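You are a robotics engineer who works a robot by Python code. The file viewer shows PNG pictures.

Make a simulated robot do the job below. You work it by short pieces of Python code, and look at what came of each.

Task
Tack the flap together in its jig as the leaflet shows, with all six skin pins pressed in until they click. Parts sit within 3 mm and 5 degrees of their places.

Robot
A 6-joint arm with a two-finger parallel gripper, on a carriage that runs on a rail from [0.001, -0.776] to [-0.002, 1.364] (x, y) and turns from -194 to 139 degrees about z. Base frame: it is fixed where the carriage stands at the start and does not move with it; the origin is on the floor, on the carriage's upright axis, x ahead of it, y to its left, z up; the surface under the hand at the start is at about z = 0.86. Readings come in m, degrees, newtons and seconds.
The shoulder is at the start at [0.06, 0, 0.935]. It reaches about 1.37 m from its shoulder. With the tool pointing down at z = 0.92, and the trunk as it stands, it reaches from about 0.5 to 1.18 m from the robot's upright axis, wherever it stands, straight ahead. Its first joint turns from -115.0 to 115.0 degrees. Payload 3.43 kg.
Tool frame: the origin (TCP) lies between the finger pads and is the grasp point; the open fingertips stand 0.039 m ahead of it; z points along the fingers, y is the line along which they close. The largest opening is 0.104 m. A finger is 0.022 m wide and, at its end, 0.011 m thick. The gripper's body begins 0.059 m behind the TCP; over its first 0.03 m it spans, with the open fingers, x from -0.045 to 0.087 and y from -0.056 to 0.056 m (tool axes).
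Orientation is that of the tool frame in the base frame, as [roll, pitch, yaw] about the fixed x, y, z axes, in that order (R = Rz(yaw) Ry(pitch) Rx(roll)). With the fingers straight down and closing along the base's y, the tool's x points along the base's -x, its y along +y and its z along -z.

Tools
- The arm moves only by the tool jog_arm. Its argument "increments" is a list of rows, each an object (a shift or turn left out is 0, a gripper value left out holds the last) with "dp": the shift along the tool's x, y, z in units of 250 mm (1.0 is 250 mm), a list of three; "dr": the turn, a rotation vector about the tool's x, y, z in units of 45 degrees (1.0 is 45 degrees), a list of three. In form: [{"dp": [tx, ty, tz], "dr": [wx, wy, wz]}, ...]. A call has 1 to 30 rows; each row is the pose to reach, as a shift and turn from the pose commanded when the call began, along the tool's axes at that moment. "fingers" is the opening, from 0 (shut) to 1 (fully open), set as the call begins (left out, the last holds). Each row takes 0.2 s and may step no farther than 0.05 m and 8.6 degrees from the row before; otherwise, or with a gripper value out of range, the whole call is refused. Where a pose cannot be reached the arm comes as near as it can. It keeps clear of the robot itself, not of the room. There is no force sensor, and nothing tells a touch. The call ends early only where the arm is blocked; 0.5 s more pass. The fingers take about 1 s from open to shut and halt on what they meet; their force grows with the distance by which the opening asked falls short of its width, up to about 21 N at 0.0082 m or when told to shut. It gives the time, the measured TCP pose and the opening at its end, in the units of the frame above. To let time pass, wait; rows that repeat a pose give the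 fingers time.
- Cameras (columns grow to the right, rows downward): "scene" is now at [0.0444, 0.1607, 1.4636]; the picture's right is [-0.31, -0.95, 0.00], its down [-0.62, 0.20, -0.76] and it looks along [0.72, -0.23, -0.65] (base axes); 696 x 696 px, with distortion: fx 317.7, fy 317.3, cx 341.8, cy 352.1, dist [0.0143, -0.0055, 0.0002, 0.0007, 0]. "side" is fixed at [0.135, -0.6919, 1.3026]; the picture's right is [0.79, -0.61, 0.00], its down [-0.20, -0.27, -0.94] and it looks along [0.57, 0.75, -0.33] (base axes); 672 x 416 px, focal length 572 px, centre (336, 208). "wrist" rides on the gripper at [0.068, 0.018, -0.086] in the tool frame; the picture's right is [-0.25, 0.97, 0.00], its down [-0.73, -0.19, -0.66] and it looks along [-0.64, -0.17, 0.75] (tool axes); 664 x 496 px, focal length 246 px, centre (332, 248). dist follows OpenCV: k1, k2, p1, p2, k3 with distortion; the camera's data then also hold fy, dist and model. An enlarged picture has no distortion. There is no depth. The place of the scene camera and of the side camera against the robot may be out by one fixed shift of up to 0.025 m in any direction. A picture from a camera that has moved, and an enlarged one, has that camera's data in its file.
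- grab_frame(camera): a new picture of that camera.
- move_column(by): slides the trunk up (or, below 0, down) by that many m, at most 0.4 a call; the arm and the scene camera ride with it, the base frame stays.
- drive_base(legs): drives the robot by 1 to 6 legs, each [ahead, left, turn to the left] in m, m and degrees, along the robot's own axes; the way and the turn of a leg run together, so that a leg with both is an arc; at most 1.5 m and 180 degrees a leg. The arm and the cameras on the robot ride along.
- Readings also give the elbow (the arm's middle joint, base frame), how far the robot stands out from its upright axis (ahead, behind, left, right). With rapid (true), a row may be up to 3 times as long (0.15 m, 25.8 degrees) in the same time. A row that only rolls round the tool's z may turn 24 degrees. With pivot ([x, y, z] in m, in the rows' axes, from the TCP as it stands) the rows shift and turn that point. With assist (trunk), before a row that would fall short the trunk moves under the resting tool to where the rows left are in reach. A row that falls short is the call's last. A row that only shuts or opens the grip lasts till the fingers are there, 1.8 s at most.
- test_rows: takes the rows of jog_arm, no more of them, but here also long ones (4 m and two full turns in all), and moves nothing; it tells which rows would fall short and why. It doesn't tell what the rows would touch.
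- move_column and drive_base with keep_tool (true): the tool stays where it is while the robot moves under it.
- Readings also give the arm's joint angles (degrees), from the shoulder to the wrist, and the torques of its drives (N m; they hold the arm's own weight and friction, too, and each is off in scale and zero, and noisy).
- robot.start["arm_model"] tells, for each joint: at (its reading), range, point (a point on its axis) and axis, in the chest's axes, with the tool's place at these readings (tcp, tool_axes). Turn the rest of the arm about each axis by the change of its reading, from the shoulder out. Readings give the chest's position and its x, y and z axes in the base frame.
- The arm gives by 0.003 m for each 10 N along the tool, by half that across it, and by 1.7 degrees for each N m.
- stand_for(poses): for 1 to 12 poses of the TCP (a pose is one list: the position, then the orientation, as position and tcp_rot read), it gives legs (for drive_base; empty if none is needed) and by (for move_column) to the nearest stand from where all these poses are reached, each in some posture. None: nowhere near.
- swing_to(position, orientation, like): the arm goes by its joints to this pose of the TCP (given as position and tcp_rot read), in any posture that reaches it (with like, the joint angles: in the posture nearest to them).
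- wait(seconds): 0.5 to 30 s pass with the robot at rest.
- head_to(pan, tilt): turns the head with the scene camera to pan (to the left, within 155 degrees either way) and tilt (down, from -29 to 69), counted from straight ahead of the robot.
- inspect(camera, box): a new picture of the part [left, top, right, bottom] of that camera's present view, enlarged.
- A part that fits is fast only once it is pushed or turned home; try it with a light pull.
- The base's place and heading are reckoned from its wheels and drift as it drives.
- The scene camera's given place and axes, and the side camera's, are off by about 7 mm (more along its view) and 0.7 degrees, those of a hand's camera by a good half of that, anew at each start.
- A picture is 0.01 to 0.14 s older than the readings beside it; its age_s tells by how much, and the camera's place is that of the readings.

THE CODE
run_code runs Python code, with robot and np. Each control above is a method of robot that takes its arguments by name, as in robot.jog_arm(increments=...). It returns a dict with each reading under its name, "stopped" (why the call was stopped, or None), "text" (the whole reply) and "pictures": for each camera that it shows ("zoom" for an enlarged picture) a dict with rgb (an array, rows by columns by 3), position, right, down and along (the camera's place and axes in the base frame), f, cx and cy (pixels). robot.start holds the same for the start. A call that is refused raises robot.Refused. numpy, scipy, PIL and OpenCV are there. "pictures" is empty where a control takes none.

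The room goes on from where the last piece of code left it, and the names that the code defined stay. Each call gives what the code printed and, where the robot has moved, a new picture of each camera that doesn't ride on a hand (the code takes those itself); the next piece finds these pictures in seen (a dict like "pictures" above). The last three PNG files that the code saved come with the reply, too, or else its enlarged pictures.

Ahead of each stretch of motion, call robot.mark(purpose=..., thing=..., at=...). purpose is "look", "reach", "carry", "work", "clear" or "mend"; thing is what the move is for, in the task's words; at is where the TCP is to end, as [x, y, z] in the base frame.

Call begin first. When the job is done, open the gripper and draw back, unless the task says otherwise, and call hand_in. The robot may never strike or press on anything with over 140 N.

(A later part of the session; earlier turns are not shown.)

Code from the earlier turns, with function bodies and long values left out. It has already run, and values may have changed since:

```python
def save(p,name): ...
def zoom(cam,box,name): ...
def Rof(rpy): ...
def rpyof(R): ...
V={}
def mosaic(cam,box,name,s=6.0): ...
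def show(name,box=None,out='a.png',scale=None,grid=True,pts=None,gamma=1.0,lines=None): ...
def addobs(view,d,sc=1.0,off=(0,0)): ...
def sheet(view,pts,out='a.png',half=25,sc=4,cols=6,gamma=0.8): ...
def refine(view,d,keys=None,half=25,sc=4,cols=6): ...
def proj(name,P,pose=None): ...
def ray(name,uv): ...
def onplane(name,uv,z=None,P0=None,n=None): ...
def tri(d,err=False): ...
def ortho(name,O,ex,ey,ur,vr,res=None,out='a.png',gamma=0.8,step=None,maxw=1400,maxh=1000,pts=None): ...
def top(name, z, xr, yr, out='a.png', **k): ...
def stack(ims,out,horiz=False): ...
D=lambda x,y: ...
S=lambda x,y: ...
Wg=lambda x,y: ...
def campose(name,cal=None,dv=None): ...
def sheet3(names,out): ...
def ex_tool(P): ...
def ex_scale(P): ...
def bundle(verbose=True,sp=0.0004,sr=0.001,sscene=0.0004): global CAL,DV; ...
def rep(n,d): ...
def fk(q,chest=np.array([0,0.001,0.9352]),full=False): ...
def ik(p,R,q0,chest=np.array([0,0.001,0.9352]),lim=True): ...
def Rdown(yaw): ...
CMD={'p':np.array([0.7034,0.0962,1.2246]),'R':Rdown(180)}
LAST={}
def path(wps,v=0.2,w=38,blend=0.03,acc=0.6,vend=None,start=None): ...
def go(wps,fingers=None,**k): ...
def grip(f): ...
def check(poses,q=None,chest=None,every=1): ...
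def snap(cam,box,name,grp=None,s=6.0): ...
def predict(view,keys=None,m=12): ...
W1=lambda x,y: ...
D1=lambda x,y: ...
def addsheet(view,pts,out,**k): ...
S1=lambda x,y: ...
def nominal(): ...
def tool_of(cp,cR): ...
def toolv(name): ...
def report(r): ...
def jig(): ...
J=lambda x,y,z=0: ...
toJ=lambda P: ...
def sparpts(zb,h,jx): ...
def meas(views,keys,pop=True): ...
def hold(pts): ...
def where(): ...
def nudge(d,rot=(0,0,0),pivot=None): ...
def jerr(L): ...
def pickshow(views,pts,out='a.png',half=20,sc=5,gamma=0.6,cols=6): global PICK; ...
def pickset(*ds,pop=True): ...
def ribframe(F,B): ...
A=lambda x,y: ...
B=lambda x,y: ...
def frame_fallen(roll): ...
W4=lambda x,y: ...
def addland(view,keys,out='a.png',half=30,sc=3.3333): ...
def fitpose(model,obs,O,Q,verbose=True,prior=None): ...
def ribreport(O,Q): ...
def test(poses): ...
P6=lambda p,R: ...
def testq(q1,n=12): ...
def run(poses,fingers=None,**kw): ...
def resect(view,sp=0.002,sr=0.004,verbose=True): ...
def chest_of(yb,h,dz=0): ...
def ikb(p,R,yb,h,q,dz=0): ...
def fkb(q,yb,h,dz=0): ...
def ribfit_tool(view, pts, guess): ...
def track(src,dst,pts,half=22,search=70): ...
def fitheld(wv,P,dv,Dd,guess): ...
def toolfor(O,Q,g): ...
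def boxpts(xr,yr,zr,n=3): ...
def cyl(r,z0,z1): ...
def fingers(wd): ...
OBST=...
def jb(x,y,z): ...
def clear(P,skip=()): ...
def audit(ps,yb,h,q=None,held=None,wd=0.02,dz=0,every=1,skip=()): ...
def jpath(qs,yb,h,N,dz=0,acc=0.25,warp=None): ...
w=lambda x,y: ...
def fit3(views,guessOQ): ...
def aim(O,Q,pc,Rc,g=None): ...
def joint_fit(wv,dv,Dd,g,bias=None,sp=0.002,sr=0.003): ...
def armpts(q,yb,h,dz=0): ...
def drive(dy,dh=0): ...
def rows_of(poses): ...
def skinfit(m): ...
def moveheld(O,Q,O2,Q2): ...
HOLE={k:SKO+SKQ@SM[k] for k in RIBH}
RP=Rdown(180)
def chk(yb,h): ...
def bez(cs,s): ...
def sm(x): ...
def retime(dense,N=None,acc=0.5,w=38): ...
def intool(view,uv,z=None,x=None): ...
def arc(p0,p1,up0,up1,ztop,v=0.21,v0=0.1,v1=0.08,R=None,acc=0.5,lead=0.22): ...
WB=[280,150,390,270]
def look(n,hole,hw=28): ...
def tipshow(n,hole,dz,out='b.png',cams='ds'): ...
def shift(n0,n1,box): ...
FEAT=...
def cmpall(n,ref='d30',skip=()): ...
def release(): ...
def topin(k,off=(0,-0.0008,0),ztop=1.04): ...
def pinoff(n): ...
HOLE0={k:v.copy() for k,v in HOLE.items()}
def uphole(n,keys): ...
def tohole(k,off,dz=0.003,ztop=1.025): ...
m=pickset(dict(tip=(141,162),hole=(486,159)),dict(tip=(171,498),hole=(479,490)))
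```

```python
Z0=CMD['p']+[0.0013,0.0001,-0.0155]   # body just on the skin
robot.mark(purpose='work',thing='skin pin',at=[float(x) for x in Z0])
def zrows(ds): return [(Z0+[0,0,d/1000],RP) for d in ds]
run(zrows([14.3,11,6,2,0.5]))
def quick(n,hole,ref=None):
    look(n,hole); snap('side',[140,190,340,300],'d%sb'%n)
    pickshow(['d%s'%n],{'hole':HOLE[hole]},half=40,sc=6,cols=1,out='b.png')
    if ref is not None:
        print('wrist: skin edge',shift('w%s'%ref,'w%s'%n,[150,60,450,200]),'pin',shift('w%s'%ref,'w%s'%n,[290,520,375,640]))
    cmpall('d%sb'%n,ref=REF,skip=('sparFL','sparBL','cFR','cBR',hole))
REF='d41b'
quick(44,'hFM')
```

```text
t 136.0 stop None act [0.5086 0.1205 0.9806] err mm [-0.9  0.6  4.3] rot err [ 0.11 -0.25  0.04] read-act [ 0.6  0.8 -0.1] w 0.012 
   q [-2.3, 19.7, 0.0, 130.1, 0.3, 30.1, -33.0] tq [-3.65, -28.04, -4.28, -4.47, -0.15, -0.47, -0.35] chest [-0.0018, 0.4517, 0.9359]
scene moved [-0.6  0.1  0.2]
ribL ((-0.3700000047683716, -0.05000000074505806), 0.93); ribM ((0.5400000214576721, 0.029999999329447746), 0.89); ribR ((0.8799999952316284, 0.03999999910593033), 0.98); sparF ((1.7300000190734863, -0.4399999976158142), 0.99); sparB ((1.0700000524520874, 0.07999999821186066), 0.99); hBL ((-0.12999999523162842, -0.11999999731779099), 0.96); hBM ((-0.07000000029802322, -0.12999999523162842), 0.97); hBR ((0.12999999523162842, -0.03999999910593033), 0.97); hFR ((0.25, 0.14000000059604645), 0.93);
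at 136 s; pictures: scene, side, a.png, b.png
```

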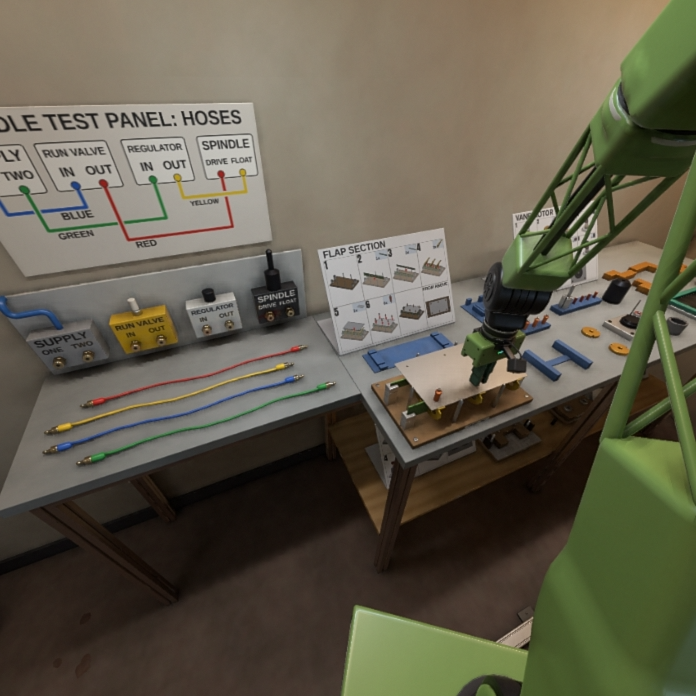

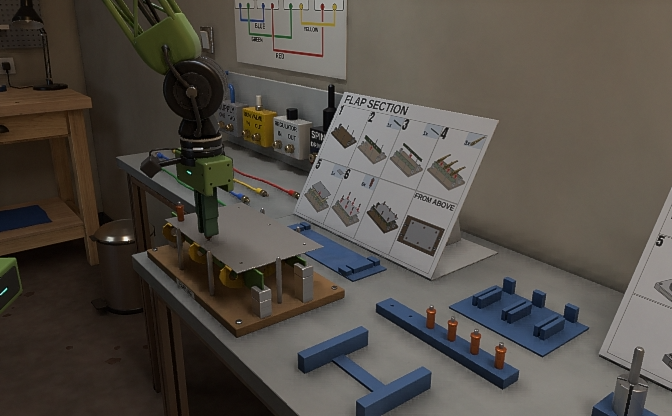

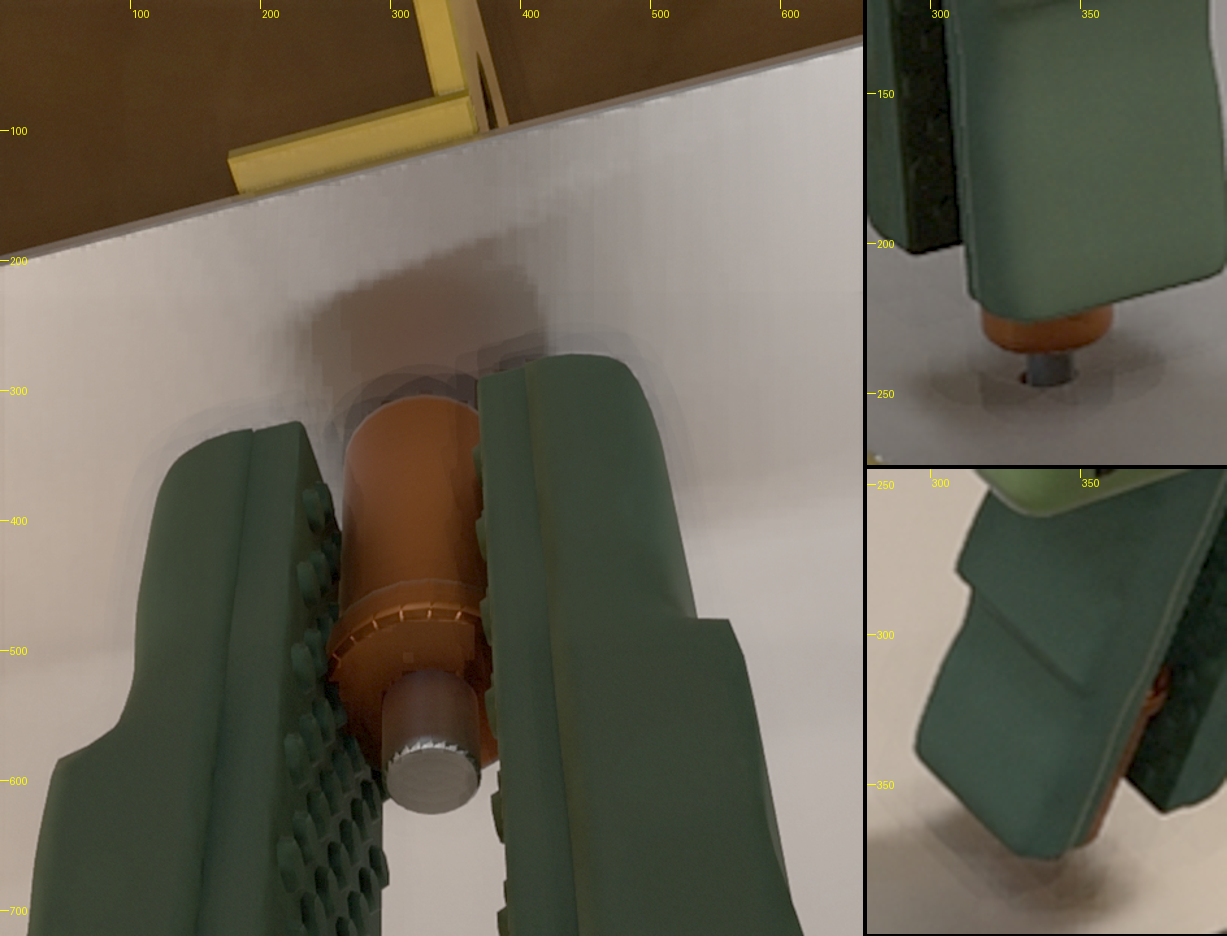

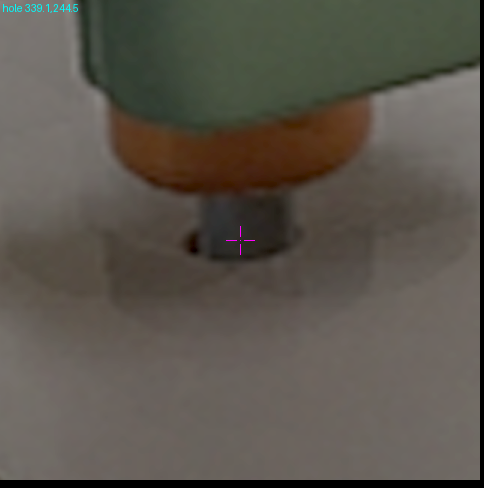

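```python
run(zrows([-0.5,-1.5]))
quick(45,'hFM',44)
```

```text
t 136.8 stop None act [0.5087 0.1203 0.9778] err mm [-0.8  0.4  3.5] rot err [ 0.09 -0.2  -0.03] read-act [1.2 2.1 0.6] w 0.012 
   q [-2.3, 19.9, 0.0, 130.3, 0.3, 29.7, -33.0] tq [-3.14, -29.99, -3.06, -4.55, -0.13, -0.24, -0.31] chest [-0.0016, 0.4516, 0.9358]
scene moved [-0.4 -0.1  0.1]
wrist: skin edge (array([ 0.94, 16.34], dtype=float32), 0.986) pin (array([-0.05,  0.04], dtype=float32), 0.999)
ribL ((-0.3499999940395355, -0.05999999865889549), 0.93); ribM ((0.5099999904632568, 0.15000000596046448), 0.85); ribR ((0.9300000071525574, 0.029999999329447746), 0.98); sparF ((1.7000000476837158, -0.47999998927116394), 0.99); sparB ((1.1399999856948853, 0.07000000029802322), 0.99); hBL ((-0.10999999940395355, -0.10999999940395355), 0.96); hBM ((-0.07000000029802322, -0.11999999731779099), 0.97); hBR ((0.15000000596046448, -0.05999999865889549), 0.98); hFR ((0.2199999988079071, 0.10999999940395355), 0.94);
at 137 s; pictures: scene, side, a.png, b.png
```

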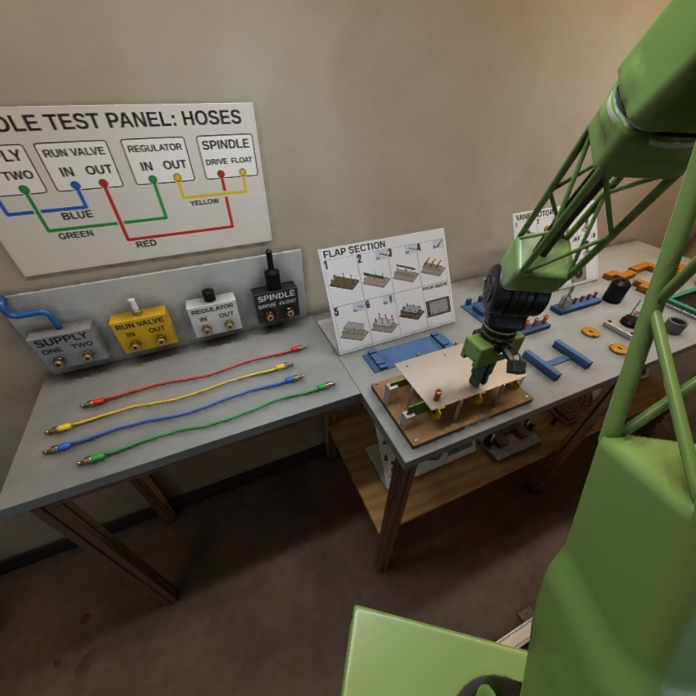

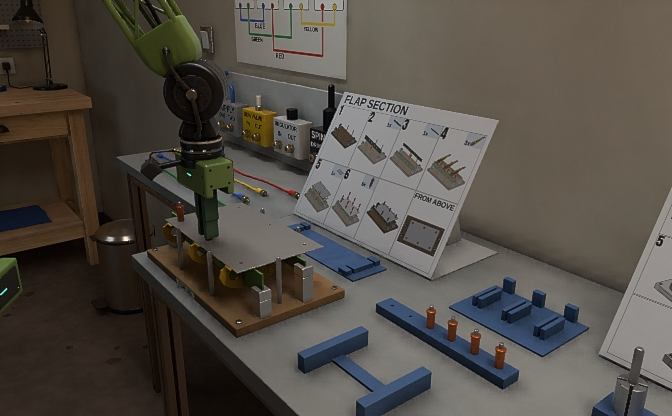

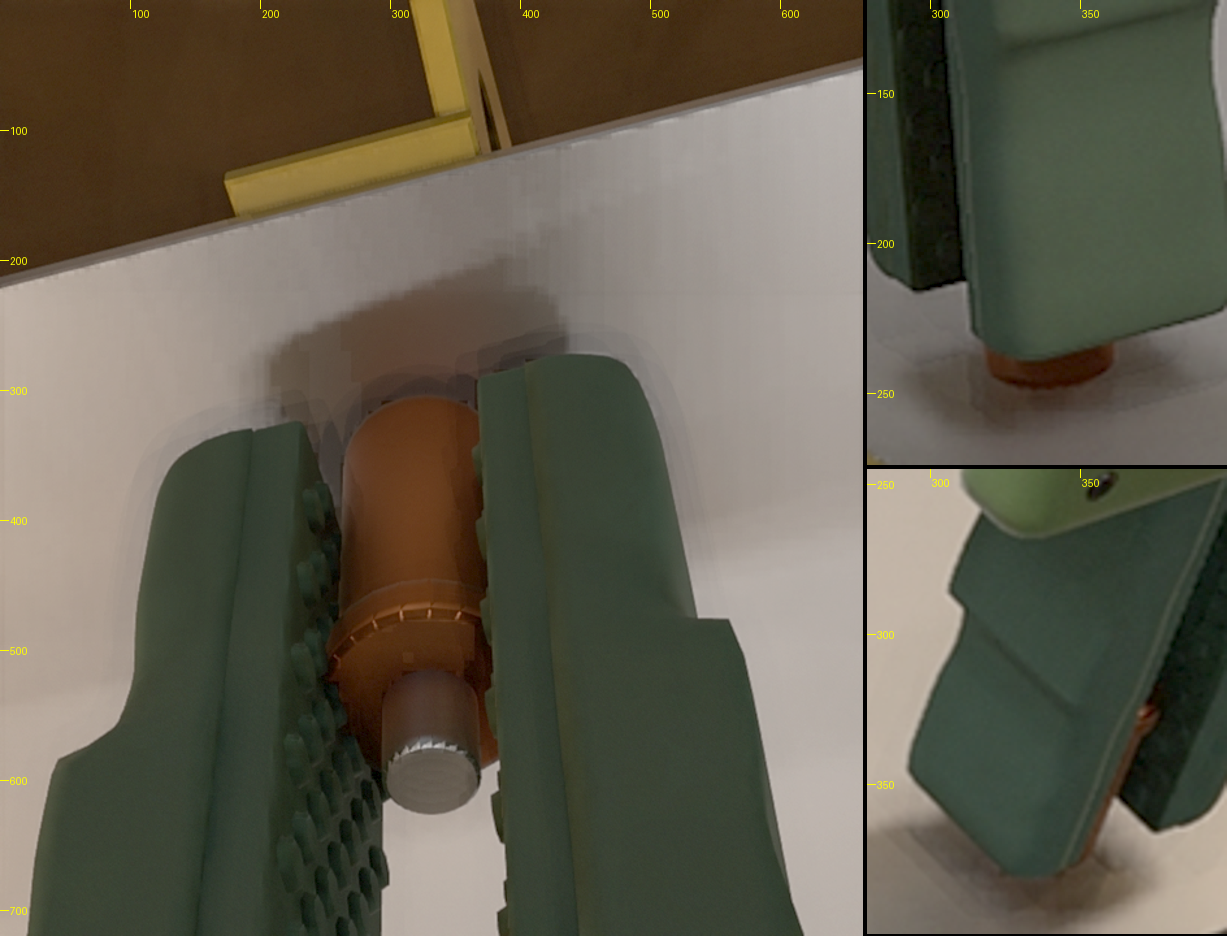

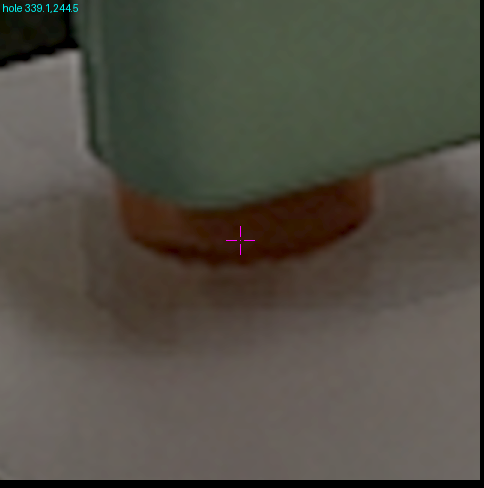

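```python
run(zrows([-3,-4.5]))
quick(46,'hFM',45)
```

```text
t 137.4 stop None act [0.5086 0.1203 0.9774] err mm [-0.9  0.5  6.1] rot err [ 0.05 -0.27 -0.03] read-act [1.2 2.2 0.5] w 0.012 
   q [-2.3, 20.0, 0.0, 130.3, 0.4, 29.5, -33.0] tq [-1.69, -25.34, -3.69, -3.73, -0.1, -0.26, -0.31] chest [-0.0018, 0.4517, 0.9359]
scene moved [-0.7  0.1  0.2]
wrist: skin edge (array([0.23, 2.17], dtype=float32), 0.996) pin (array([-0.03,  0.06], dtype=float32), 0.998)
ribL ((-0.4300000071525574, 0.03999999910593033), 0.92); ribM ((0.46000000834465027, 0.20999999344348907), 0.84); ribR ((0.8500000238418579, 0.14000000059604645), 0.98); sparF ((1.659999966621399, -0.36000001430511475), 0.99); sparB ((1.100000023841858, 0.05999999865889549), 0.99); hBL ((-0.10000000149011612, -0.15000000596046448), 0.96); hBM ((-0.09000000357627869, -0.17000000178813934), 0.96); hBR ((0.09000000357627869, -0.05000000074505806), 0.98); hFR ((0.20999999344348907, 0.20000000298023224), 0.93);
at 137 s; pictures: scene, side, a.png, b.png
```

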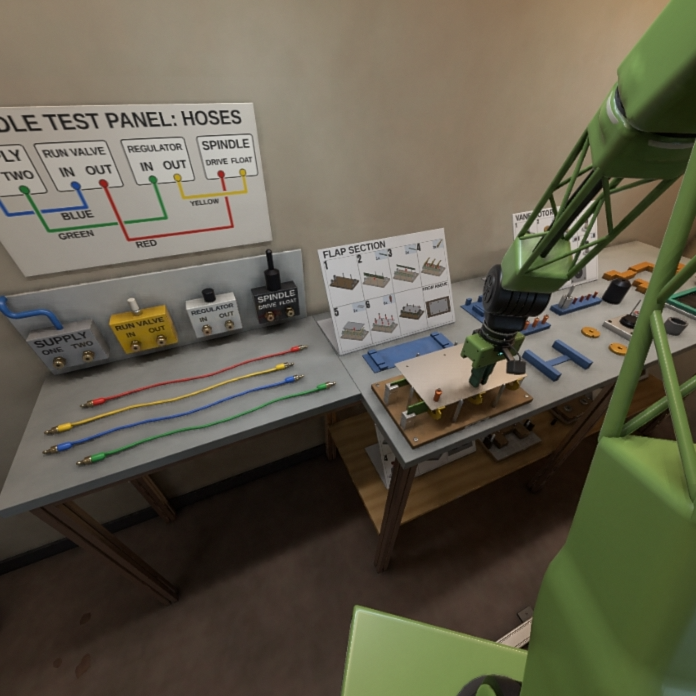

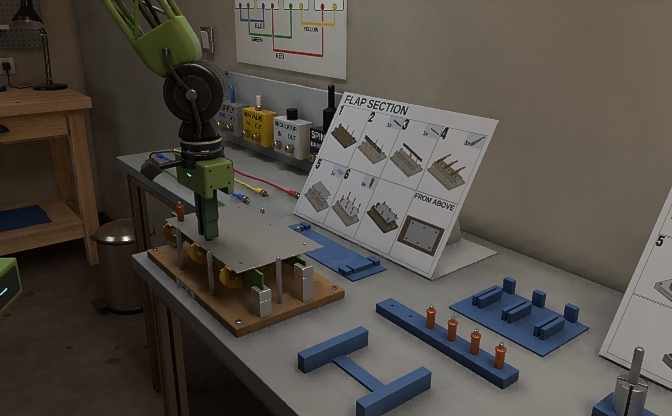

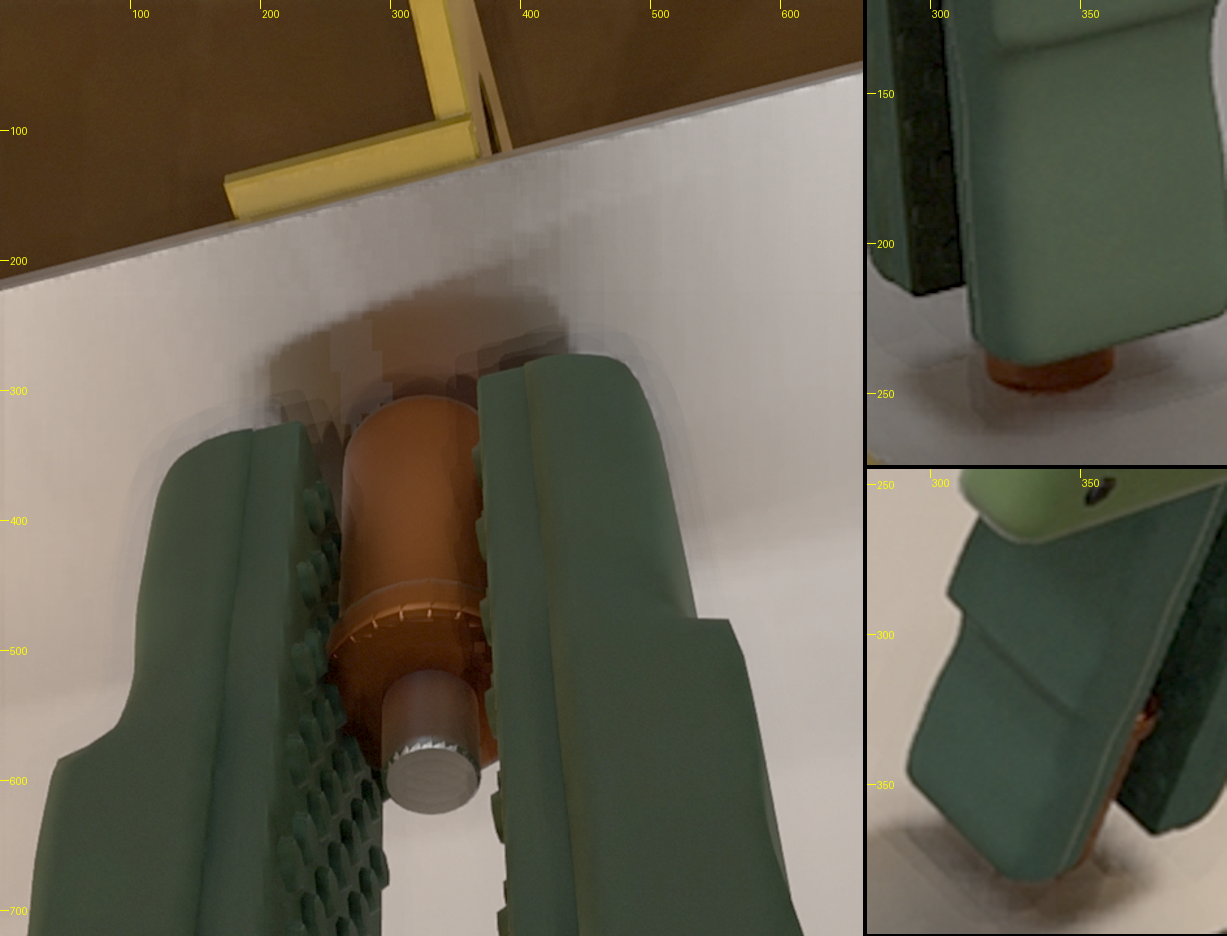

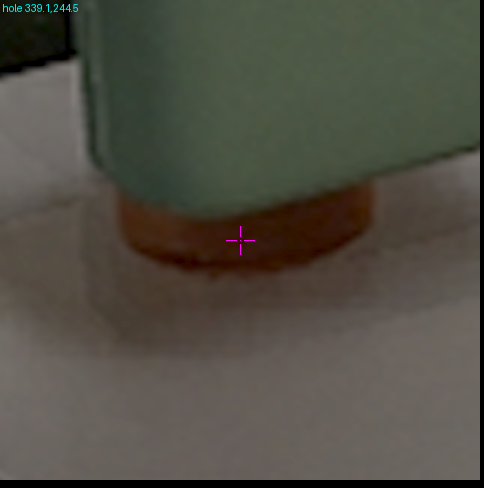

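```python
r=robot.wait(seconds=0.5); report(r)
quick(47,'hFM',46)
print('side finger',shift('d46','d47',[305,205,400,240]),shift('d45','d46',[305,205,400,240]))
```

```text
t 137.9 stop None act [0.5086 0.1203 0.9774] err mm [-0.9  0.5  6.1] rot err [ 0.05 -0.28 -0.03] read-act [1.2 2.2 0.5] w 0.012 
   q [-2.3, 20.0, 0.0, 130.3, 0.4, 29.5, -33.0] tq [-4.2, -27.56, -3.11, -3.46, -0.22, -0.11, -0.32] chest [-0.0018, 0.4517, 0.9358]
scene moved [-0.7  0.1  0.1]
wrist: skin edge (array([0.02, 0.01], dtype=float32), 1.0) pin (array([0.01, 0.03], dtype=float32), 1.0)
ribL ((-0.4300000071525574, 0.03999999910593033), 0.92); ribM ((0.4399999976158142, 0.2199999988079071), 0.84); ribR ((0.8100000023841858, 0.17000000178813934), 0.98); sparF ((1.6799999475479126, -0.4099999964237213), 0.99); sparB ((1.100000023841858, 0.07999999821186066), 0.99); hBL ((-0.11999999731779099, -0.15000000596046448), 0.97); hBM ((-0.15000000596046448, -0.12999999523162842), 0.96); hBR ((0.03999999910593033, -0.05000000074505806), 0.98); hFR ((0.1899999976158142, 0.1899999976158142), 0.94); 
side finger (array([-0.07,  0.02], dtype=float32), 0.999) (array([-0.13,  1.59], dtype=float32), 0.99)
at 138 s; pictures: scene, side, a.png, b.png
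```

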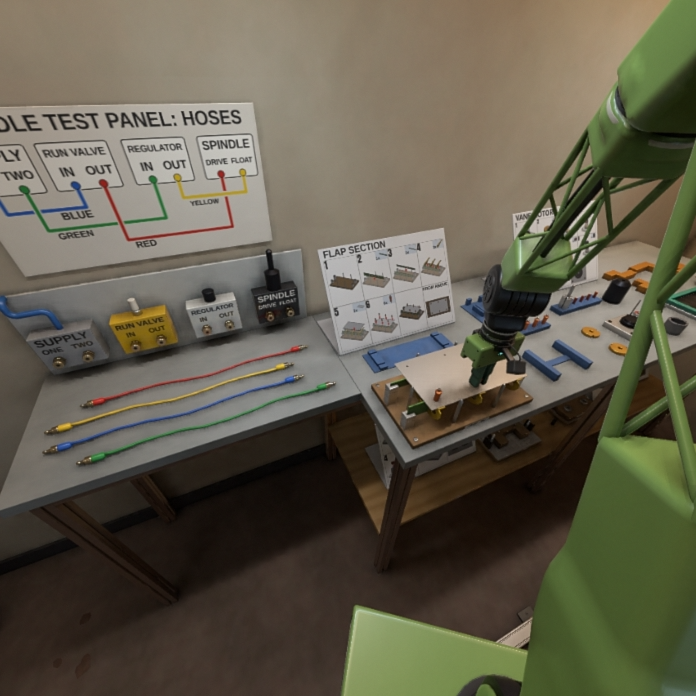

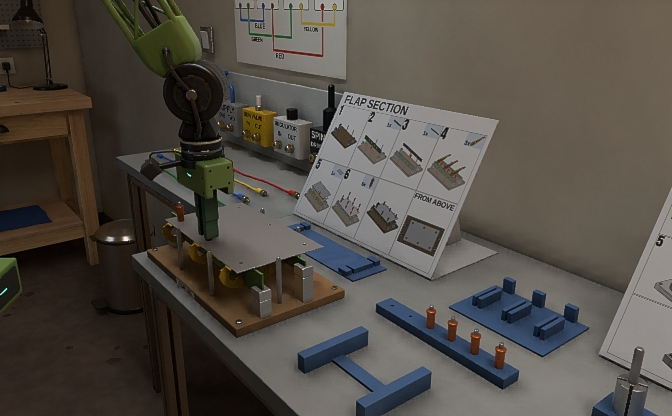

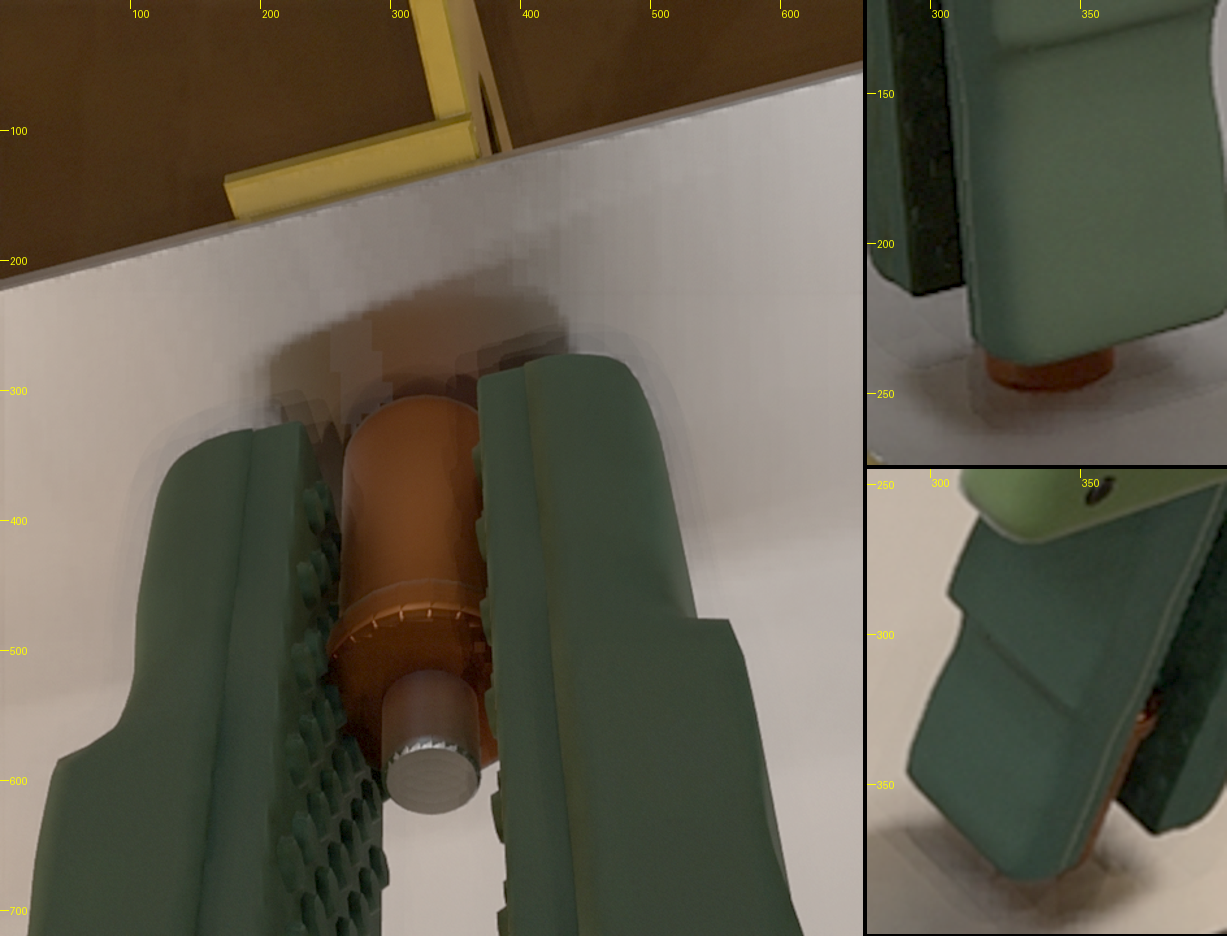

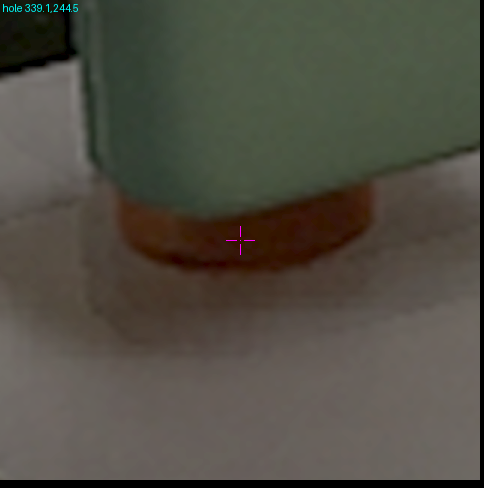

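```python
run(zrows([-5.5,-6.3]))
quick(48,'hFM',47)
print('side finger',shift('d47','d48',[305,205,400,240]))
```

```text
t 138.6 stop None act [0.5089 0.1199 0.9763] err mm [-0.7  0.   6.8] rot err [ 0.02 -0.36  0.08] read-act [ 0.2  1.7 -0.2] w 0.012 
   q [-2.3, 20.0, 0.0, 130.4, 0.3, 29.4, -33.0] tq [-3.09, -24.46, -3.1, -2.25, -0.18, -0.17, -0.33] chest [-0.0019, 0.4517, 0.9359]
scene moved [-0.8  0.2  0.2]
wrist: skin edge (array([0.37, 2.02], dtype=float32), 0.995) pin (array([-0.3 ,  3.05], dtype=float32), 0.994)
ribL ((-0.47999998927116394, 0.23000000417232513), 0.94); ribM ((0.3499999940395355, 0.4300000071525574), 0.84); ribR ((0.7599999904632568, 0.41999998688697815), 0.98); sparF ((1.4700000286102295, -0.33000001311302185), 0.99); sparB ((1.1399999856948853, 0.05999999865889549), 0.99); hBL ((-0.3400000035762787, -0.7400000095367432), 0.89); hBM ((-0.28999999165534973, -0.75), 0.94); hBR ((-0.10000000149011612, -0.550000011920929), 0.97); hFR ((0.0, 0.3400000035762787), 0.92); 
side finger (array([-0.05,  0.69], dtype=float32), 0.996)
at 139 s; pictures: scene, side, a.png, b.png
```

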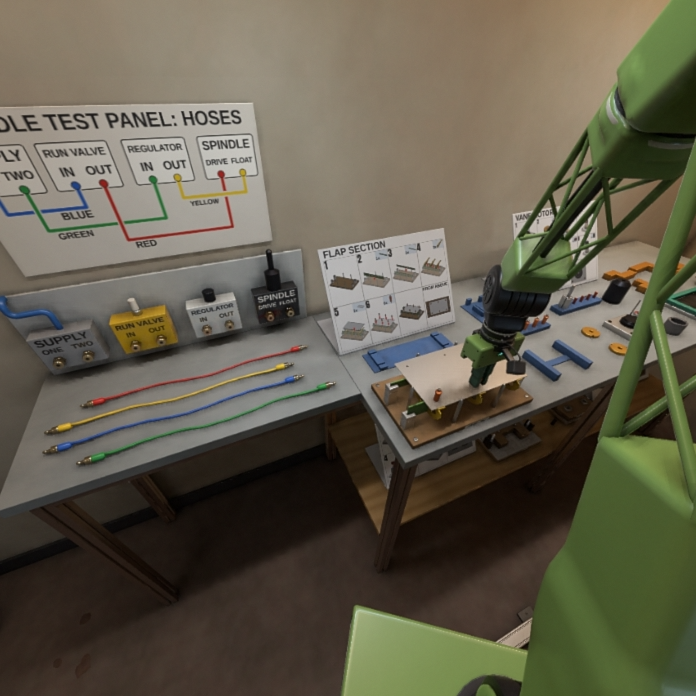

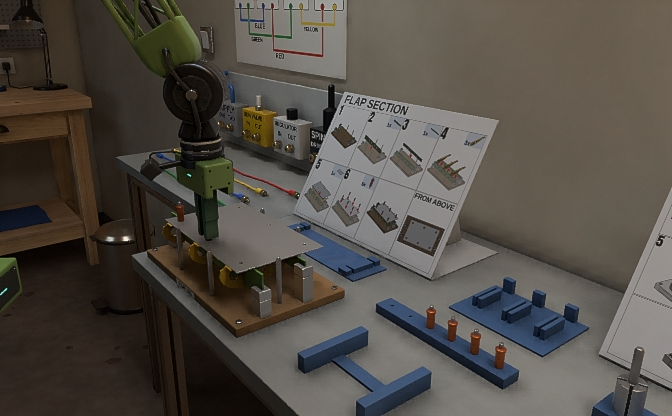

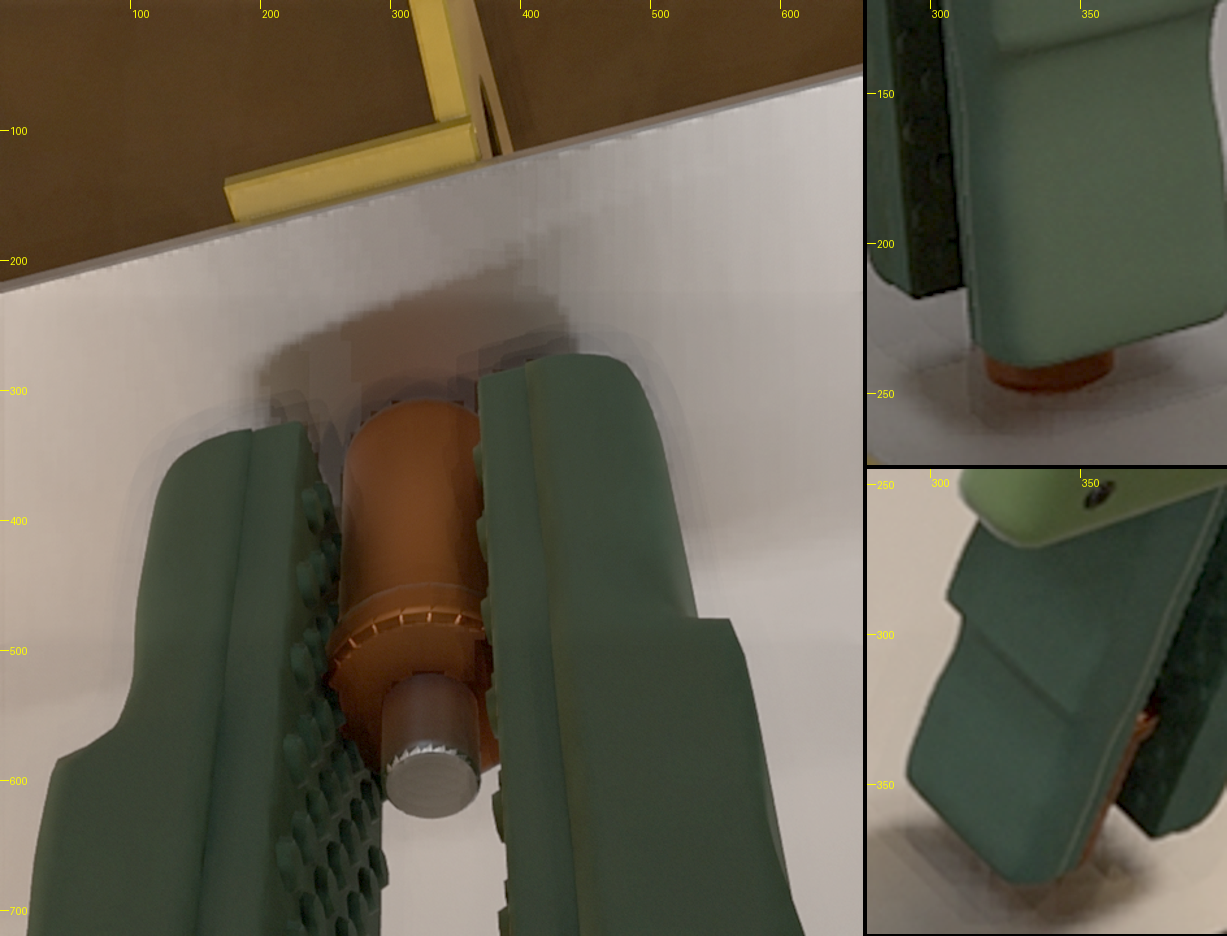

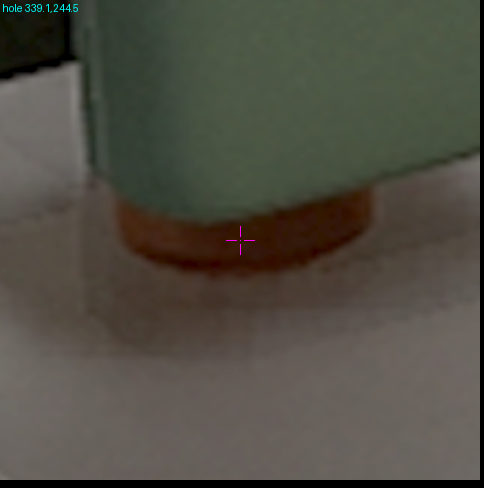

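```python
run(zrows([-3.5,0,1.8]))
quick(49,'hFM',48)
print('side finger',shift('d48','d49',[305,200,400,238]))
show('d49b',[100,40,1150,620],gamma=0.7,scale=1.2,out='c.png')
```

```text
t 139.5 stop None act [0.5077 0.1207 0.9774] err mm [-1.9  0.8 -0.2] rot err [ 0.04 -0.04  0.03] read-act [1.  0.3 1.3] w 0.012 
   q [-2.4, 19.9, 0.0, 130.2, 0.2, 29.9, -32.9] tq [-3.3, -36.38, -2.75, -10.22, -0.22, -0.13, -0.35] chest [-0.0015, 0.4515, 0.9356]
scene moved [-0.2 -0.2 -0.1]
wrist: skin edge (array([-0.04,  1.98], dtype=float32), 0.995) pin (array([0.08, 0.15], dtype=float32), 0.997)
ribL ((-1.309999942779541, -4.090000152587891), 0.91); ribM ((-0.6299999952316284, -4.579999923706055), 0.85); ribR ((0.550000011920929, -2.0), 0.91); sparF ((1.5499999523162842, -0.38999998569488525), 0.98); sparB ((1.1299999952316284, 0.07999999821186066), 0.99); hBL ((-0.25999999046325684, 0.8600000143051147), 0.94); hBM ((-0.28999999165534973, 0.28999999165534973), 0.88); hBR ((-0.10000000149011612, -0.2800000011920929), 0.92); hFR None; 
side finger (array([-0.46, -3.43], dtype=float32), 0.959)
at 140 s; pictures: scene, side, a.png, b.png, c.png
```

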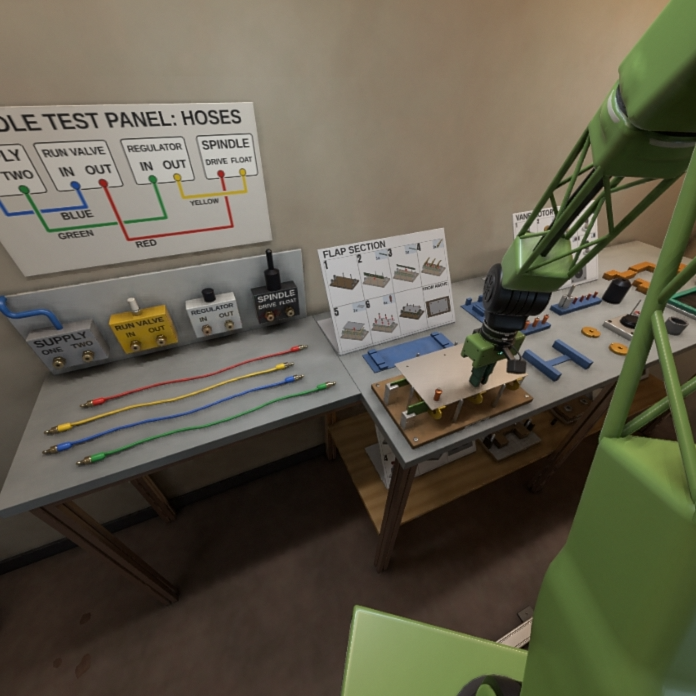

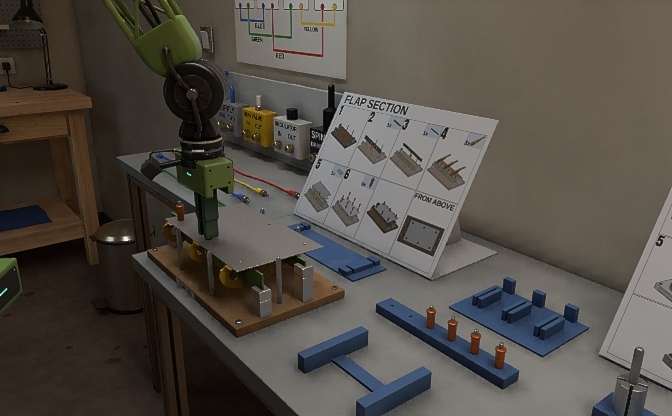

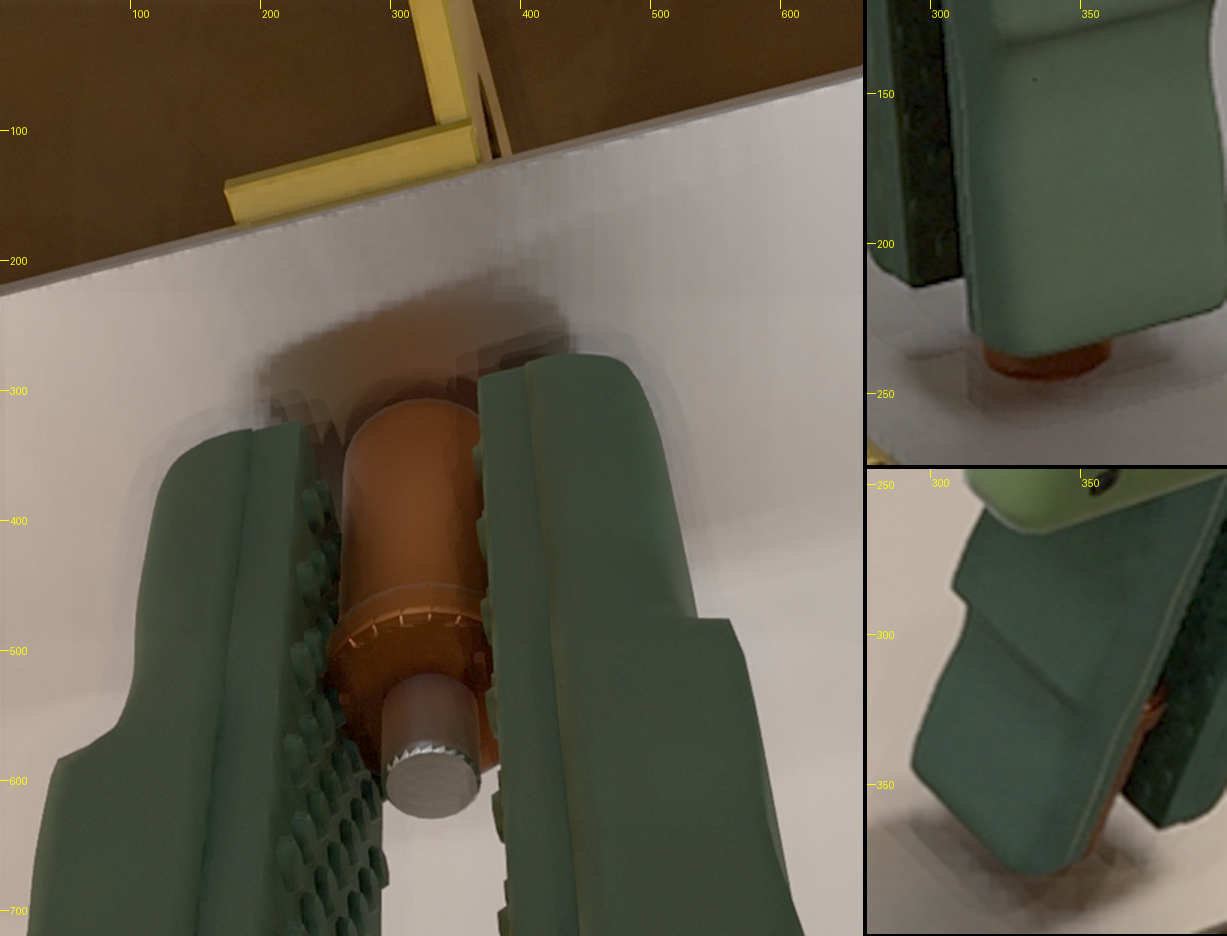

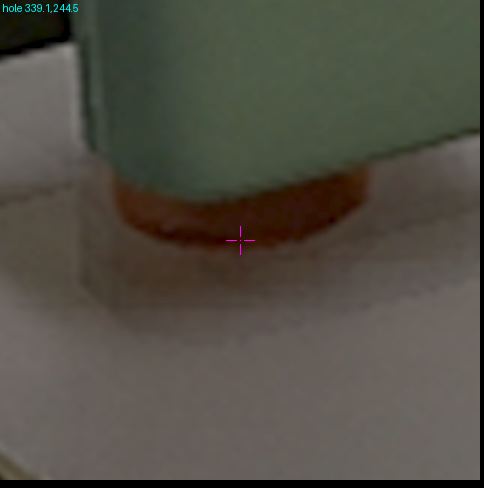

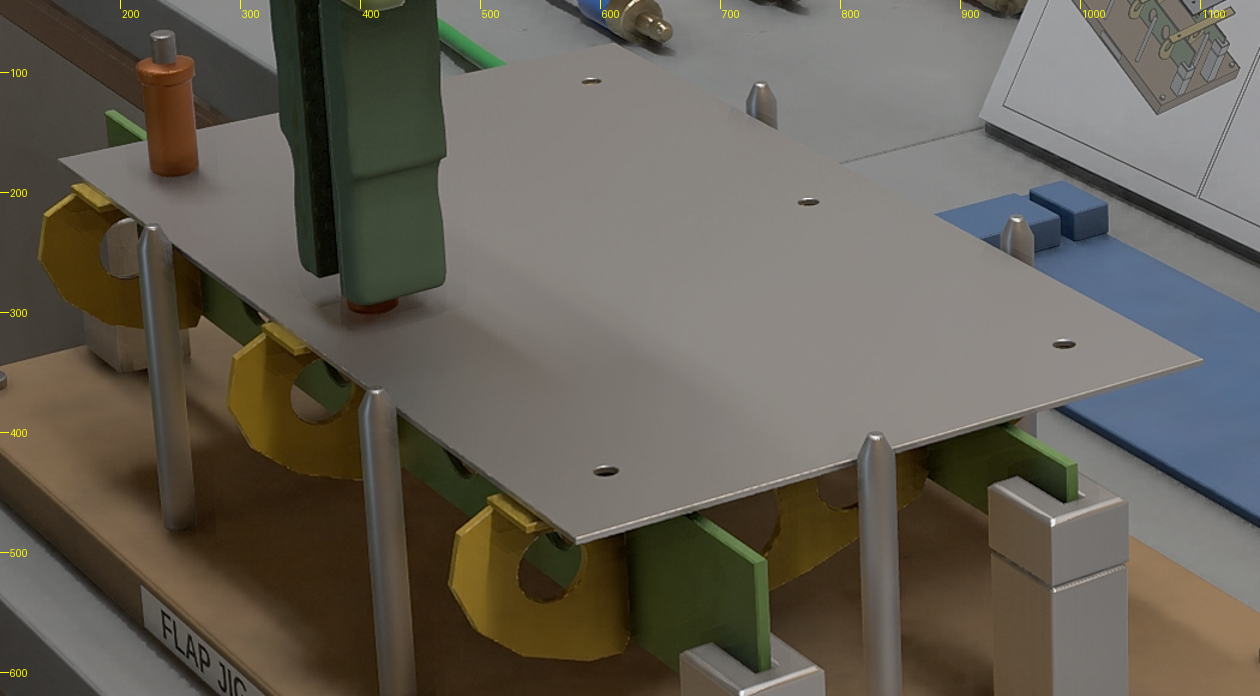

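```python
run(zrows([0.3,-0.8]))
release()
OBST['pinFM']=((0.501,0.516),(0.113,0.127),(0.947,0.9835))
run(topin('pin3',off=(0,-0.0007,0)))
pinoff(50)
print('vs pin2 open',shift('w41','w50',[290,520,380,630]))
snap('side',[140,190,340,300],'d50b'); cmpall('d50b',ref='d41b',skip=('hFM','sparFL'))
uphole('d50b',['hFR','hBL','hBM','hBR'])
show('d50b',[100,0,1150,620],gamma=0.7,scale=1.2,out='b.png')
```

```text
t 140.0 stop None act [0.5093 0.1199 0.9778] err mm [-0.3  0.   2.8] rot err [ 0.02 -0.23  0.05] read-act [ 0.   1.7 -1. ] w 0.012 
   q [-2.3, 20.0, 0.0, 130.3, 0.4, 29.6, -33.0] tq [-2.86, -34.77, -3.65, -7.8, -0.03, 0.1, -0.2] chest [-0.0015, 0.4515, 0.9358]
t 140.6 stop None act [0.5081 0.1206 0.9762] err mm [-1.5  0.8  1.2] rot err [ 0.09 -0.16  0.1 ] read-act [ 1.1  1.  -1. ] w 0.0255 
   q [-2.3, 20.0, 0.0, 130.4, 0.4, 29.5, -33.0] tq [-3.09, -35.75, -2.45, -9.73, -0.23, -0.22, -0.37] chest [-0.0015, 0.4515, 0.9358]
t 144.5 stop None act [ 0.6907 -0.2105  0.9063] err mm [-0.2  1.   0.5] rot err [ 0.12 -0.22  0.  ] read-act [ 1.  -0.3  1.3] w 0.0255 
   q [9.3, 45.1, 0.0, 86.2, 0.3, 48.7, -44.5] tq [-3.08, -64.49, -2.99, -11.66, 0.04, -0.12, -0.28] chest [-0.0015, 0.4515, 0.9358]
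vs pin2 open (array([-4.2 , -3.66], dtype=float32), 0.985)
ribL ((-0.41999998688697815, 0.09000000357627869), 0.99); ribM ((-0.07999999821186066, -0.33000001311302185), 0.99); ribR ((0.14000000059604645, -0.10000000149011612), 1.0); sparF ((1.440000057220459, -0.47999998927116394), 0.99); sparB ((1.2100000381469727, 0.07999999821186066), 0.99); cFR ((-0.27000001072883606, -0.07999999821186066), 1.0); cBR ((-0.03999999910593033, 0.23000000417232513), 0.97); hBL ((-0.3700000047683716, -0.05000000074505806), 0.88); hBM ((-0.4699999988079071, 0.0), 0.91); hBR ((-0.30000001192092896, -0.009999999776482582), 0.97); hFR ((-0.25999999046325684, -0.05999999865889549), 0.98); sparBL ((-0.009999999776482582, -0.009999999776482582), 1.0); 
hFR [ 0.77 -0.01  0.  ] 0.99
hBL [0.71 0.14 0.  ] 0.99
hBM [0.66 0.06 0.  ] 0.99
hBR [0.72 0.1  0.  ] 0.99
at 145 s; pictures: scene, side, a.png, b.png
```

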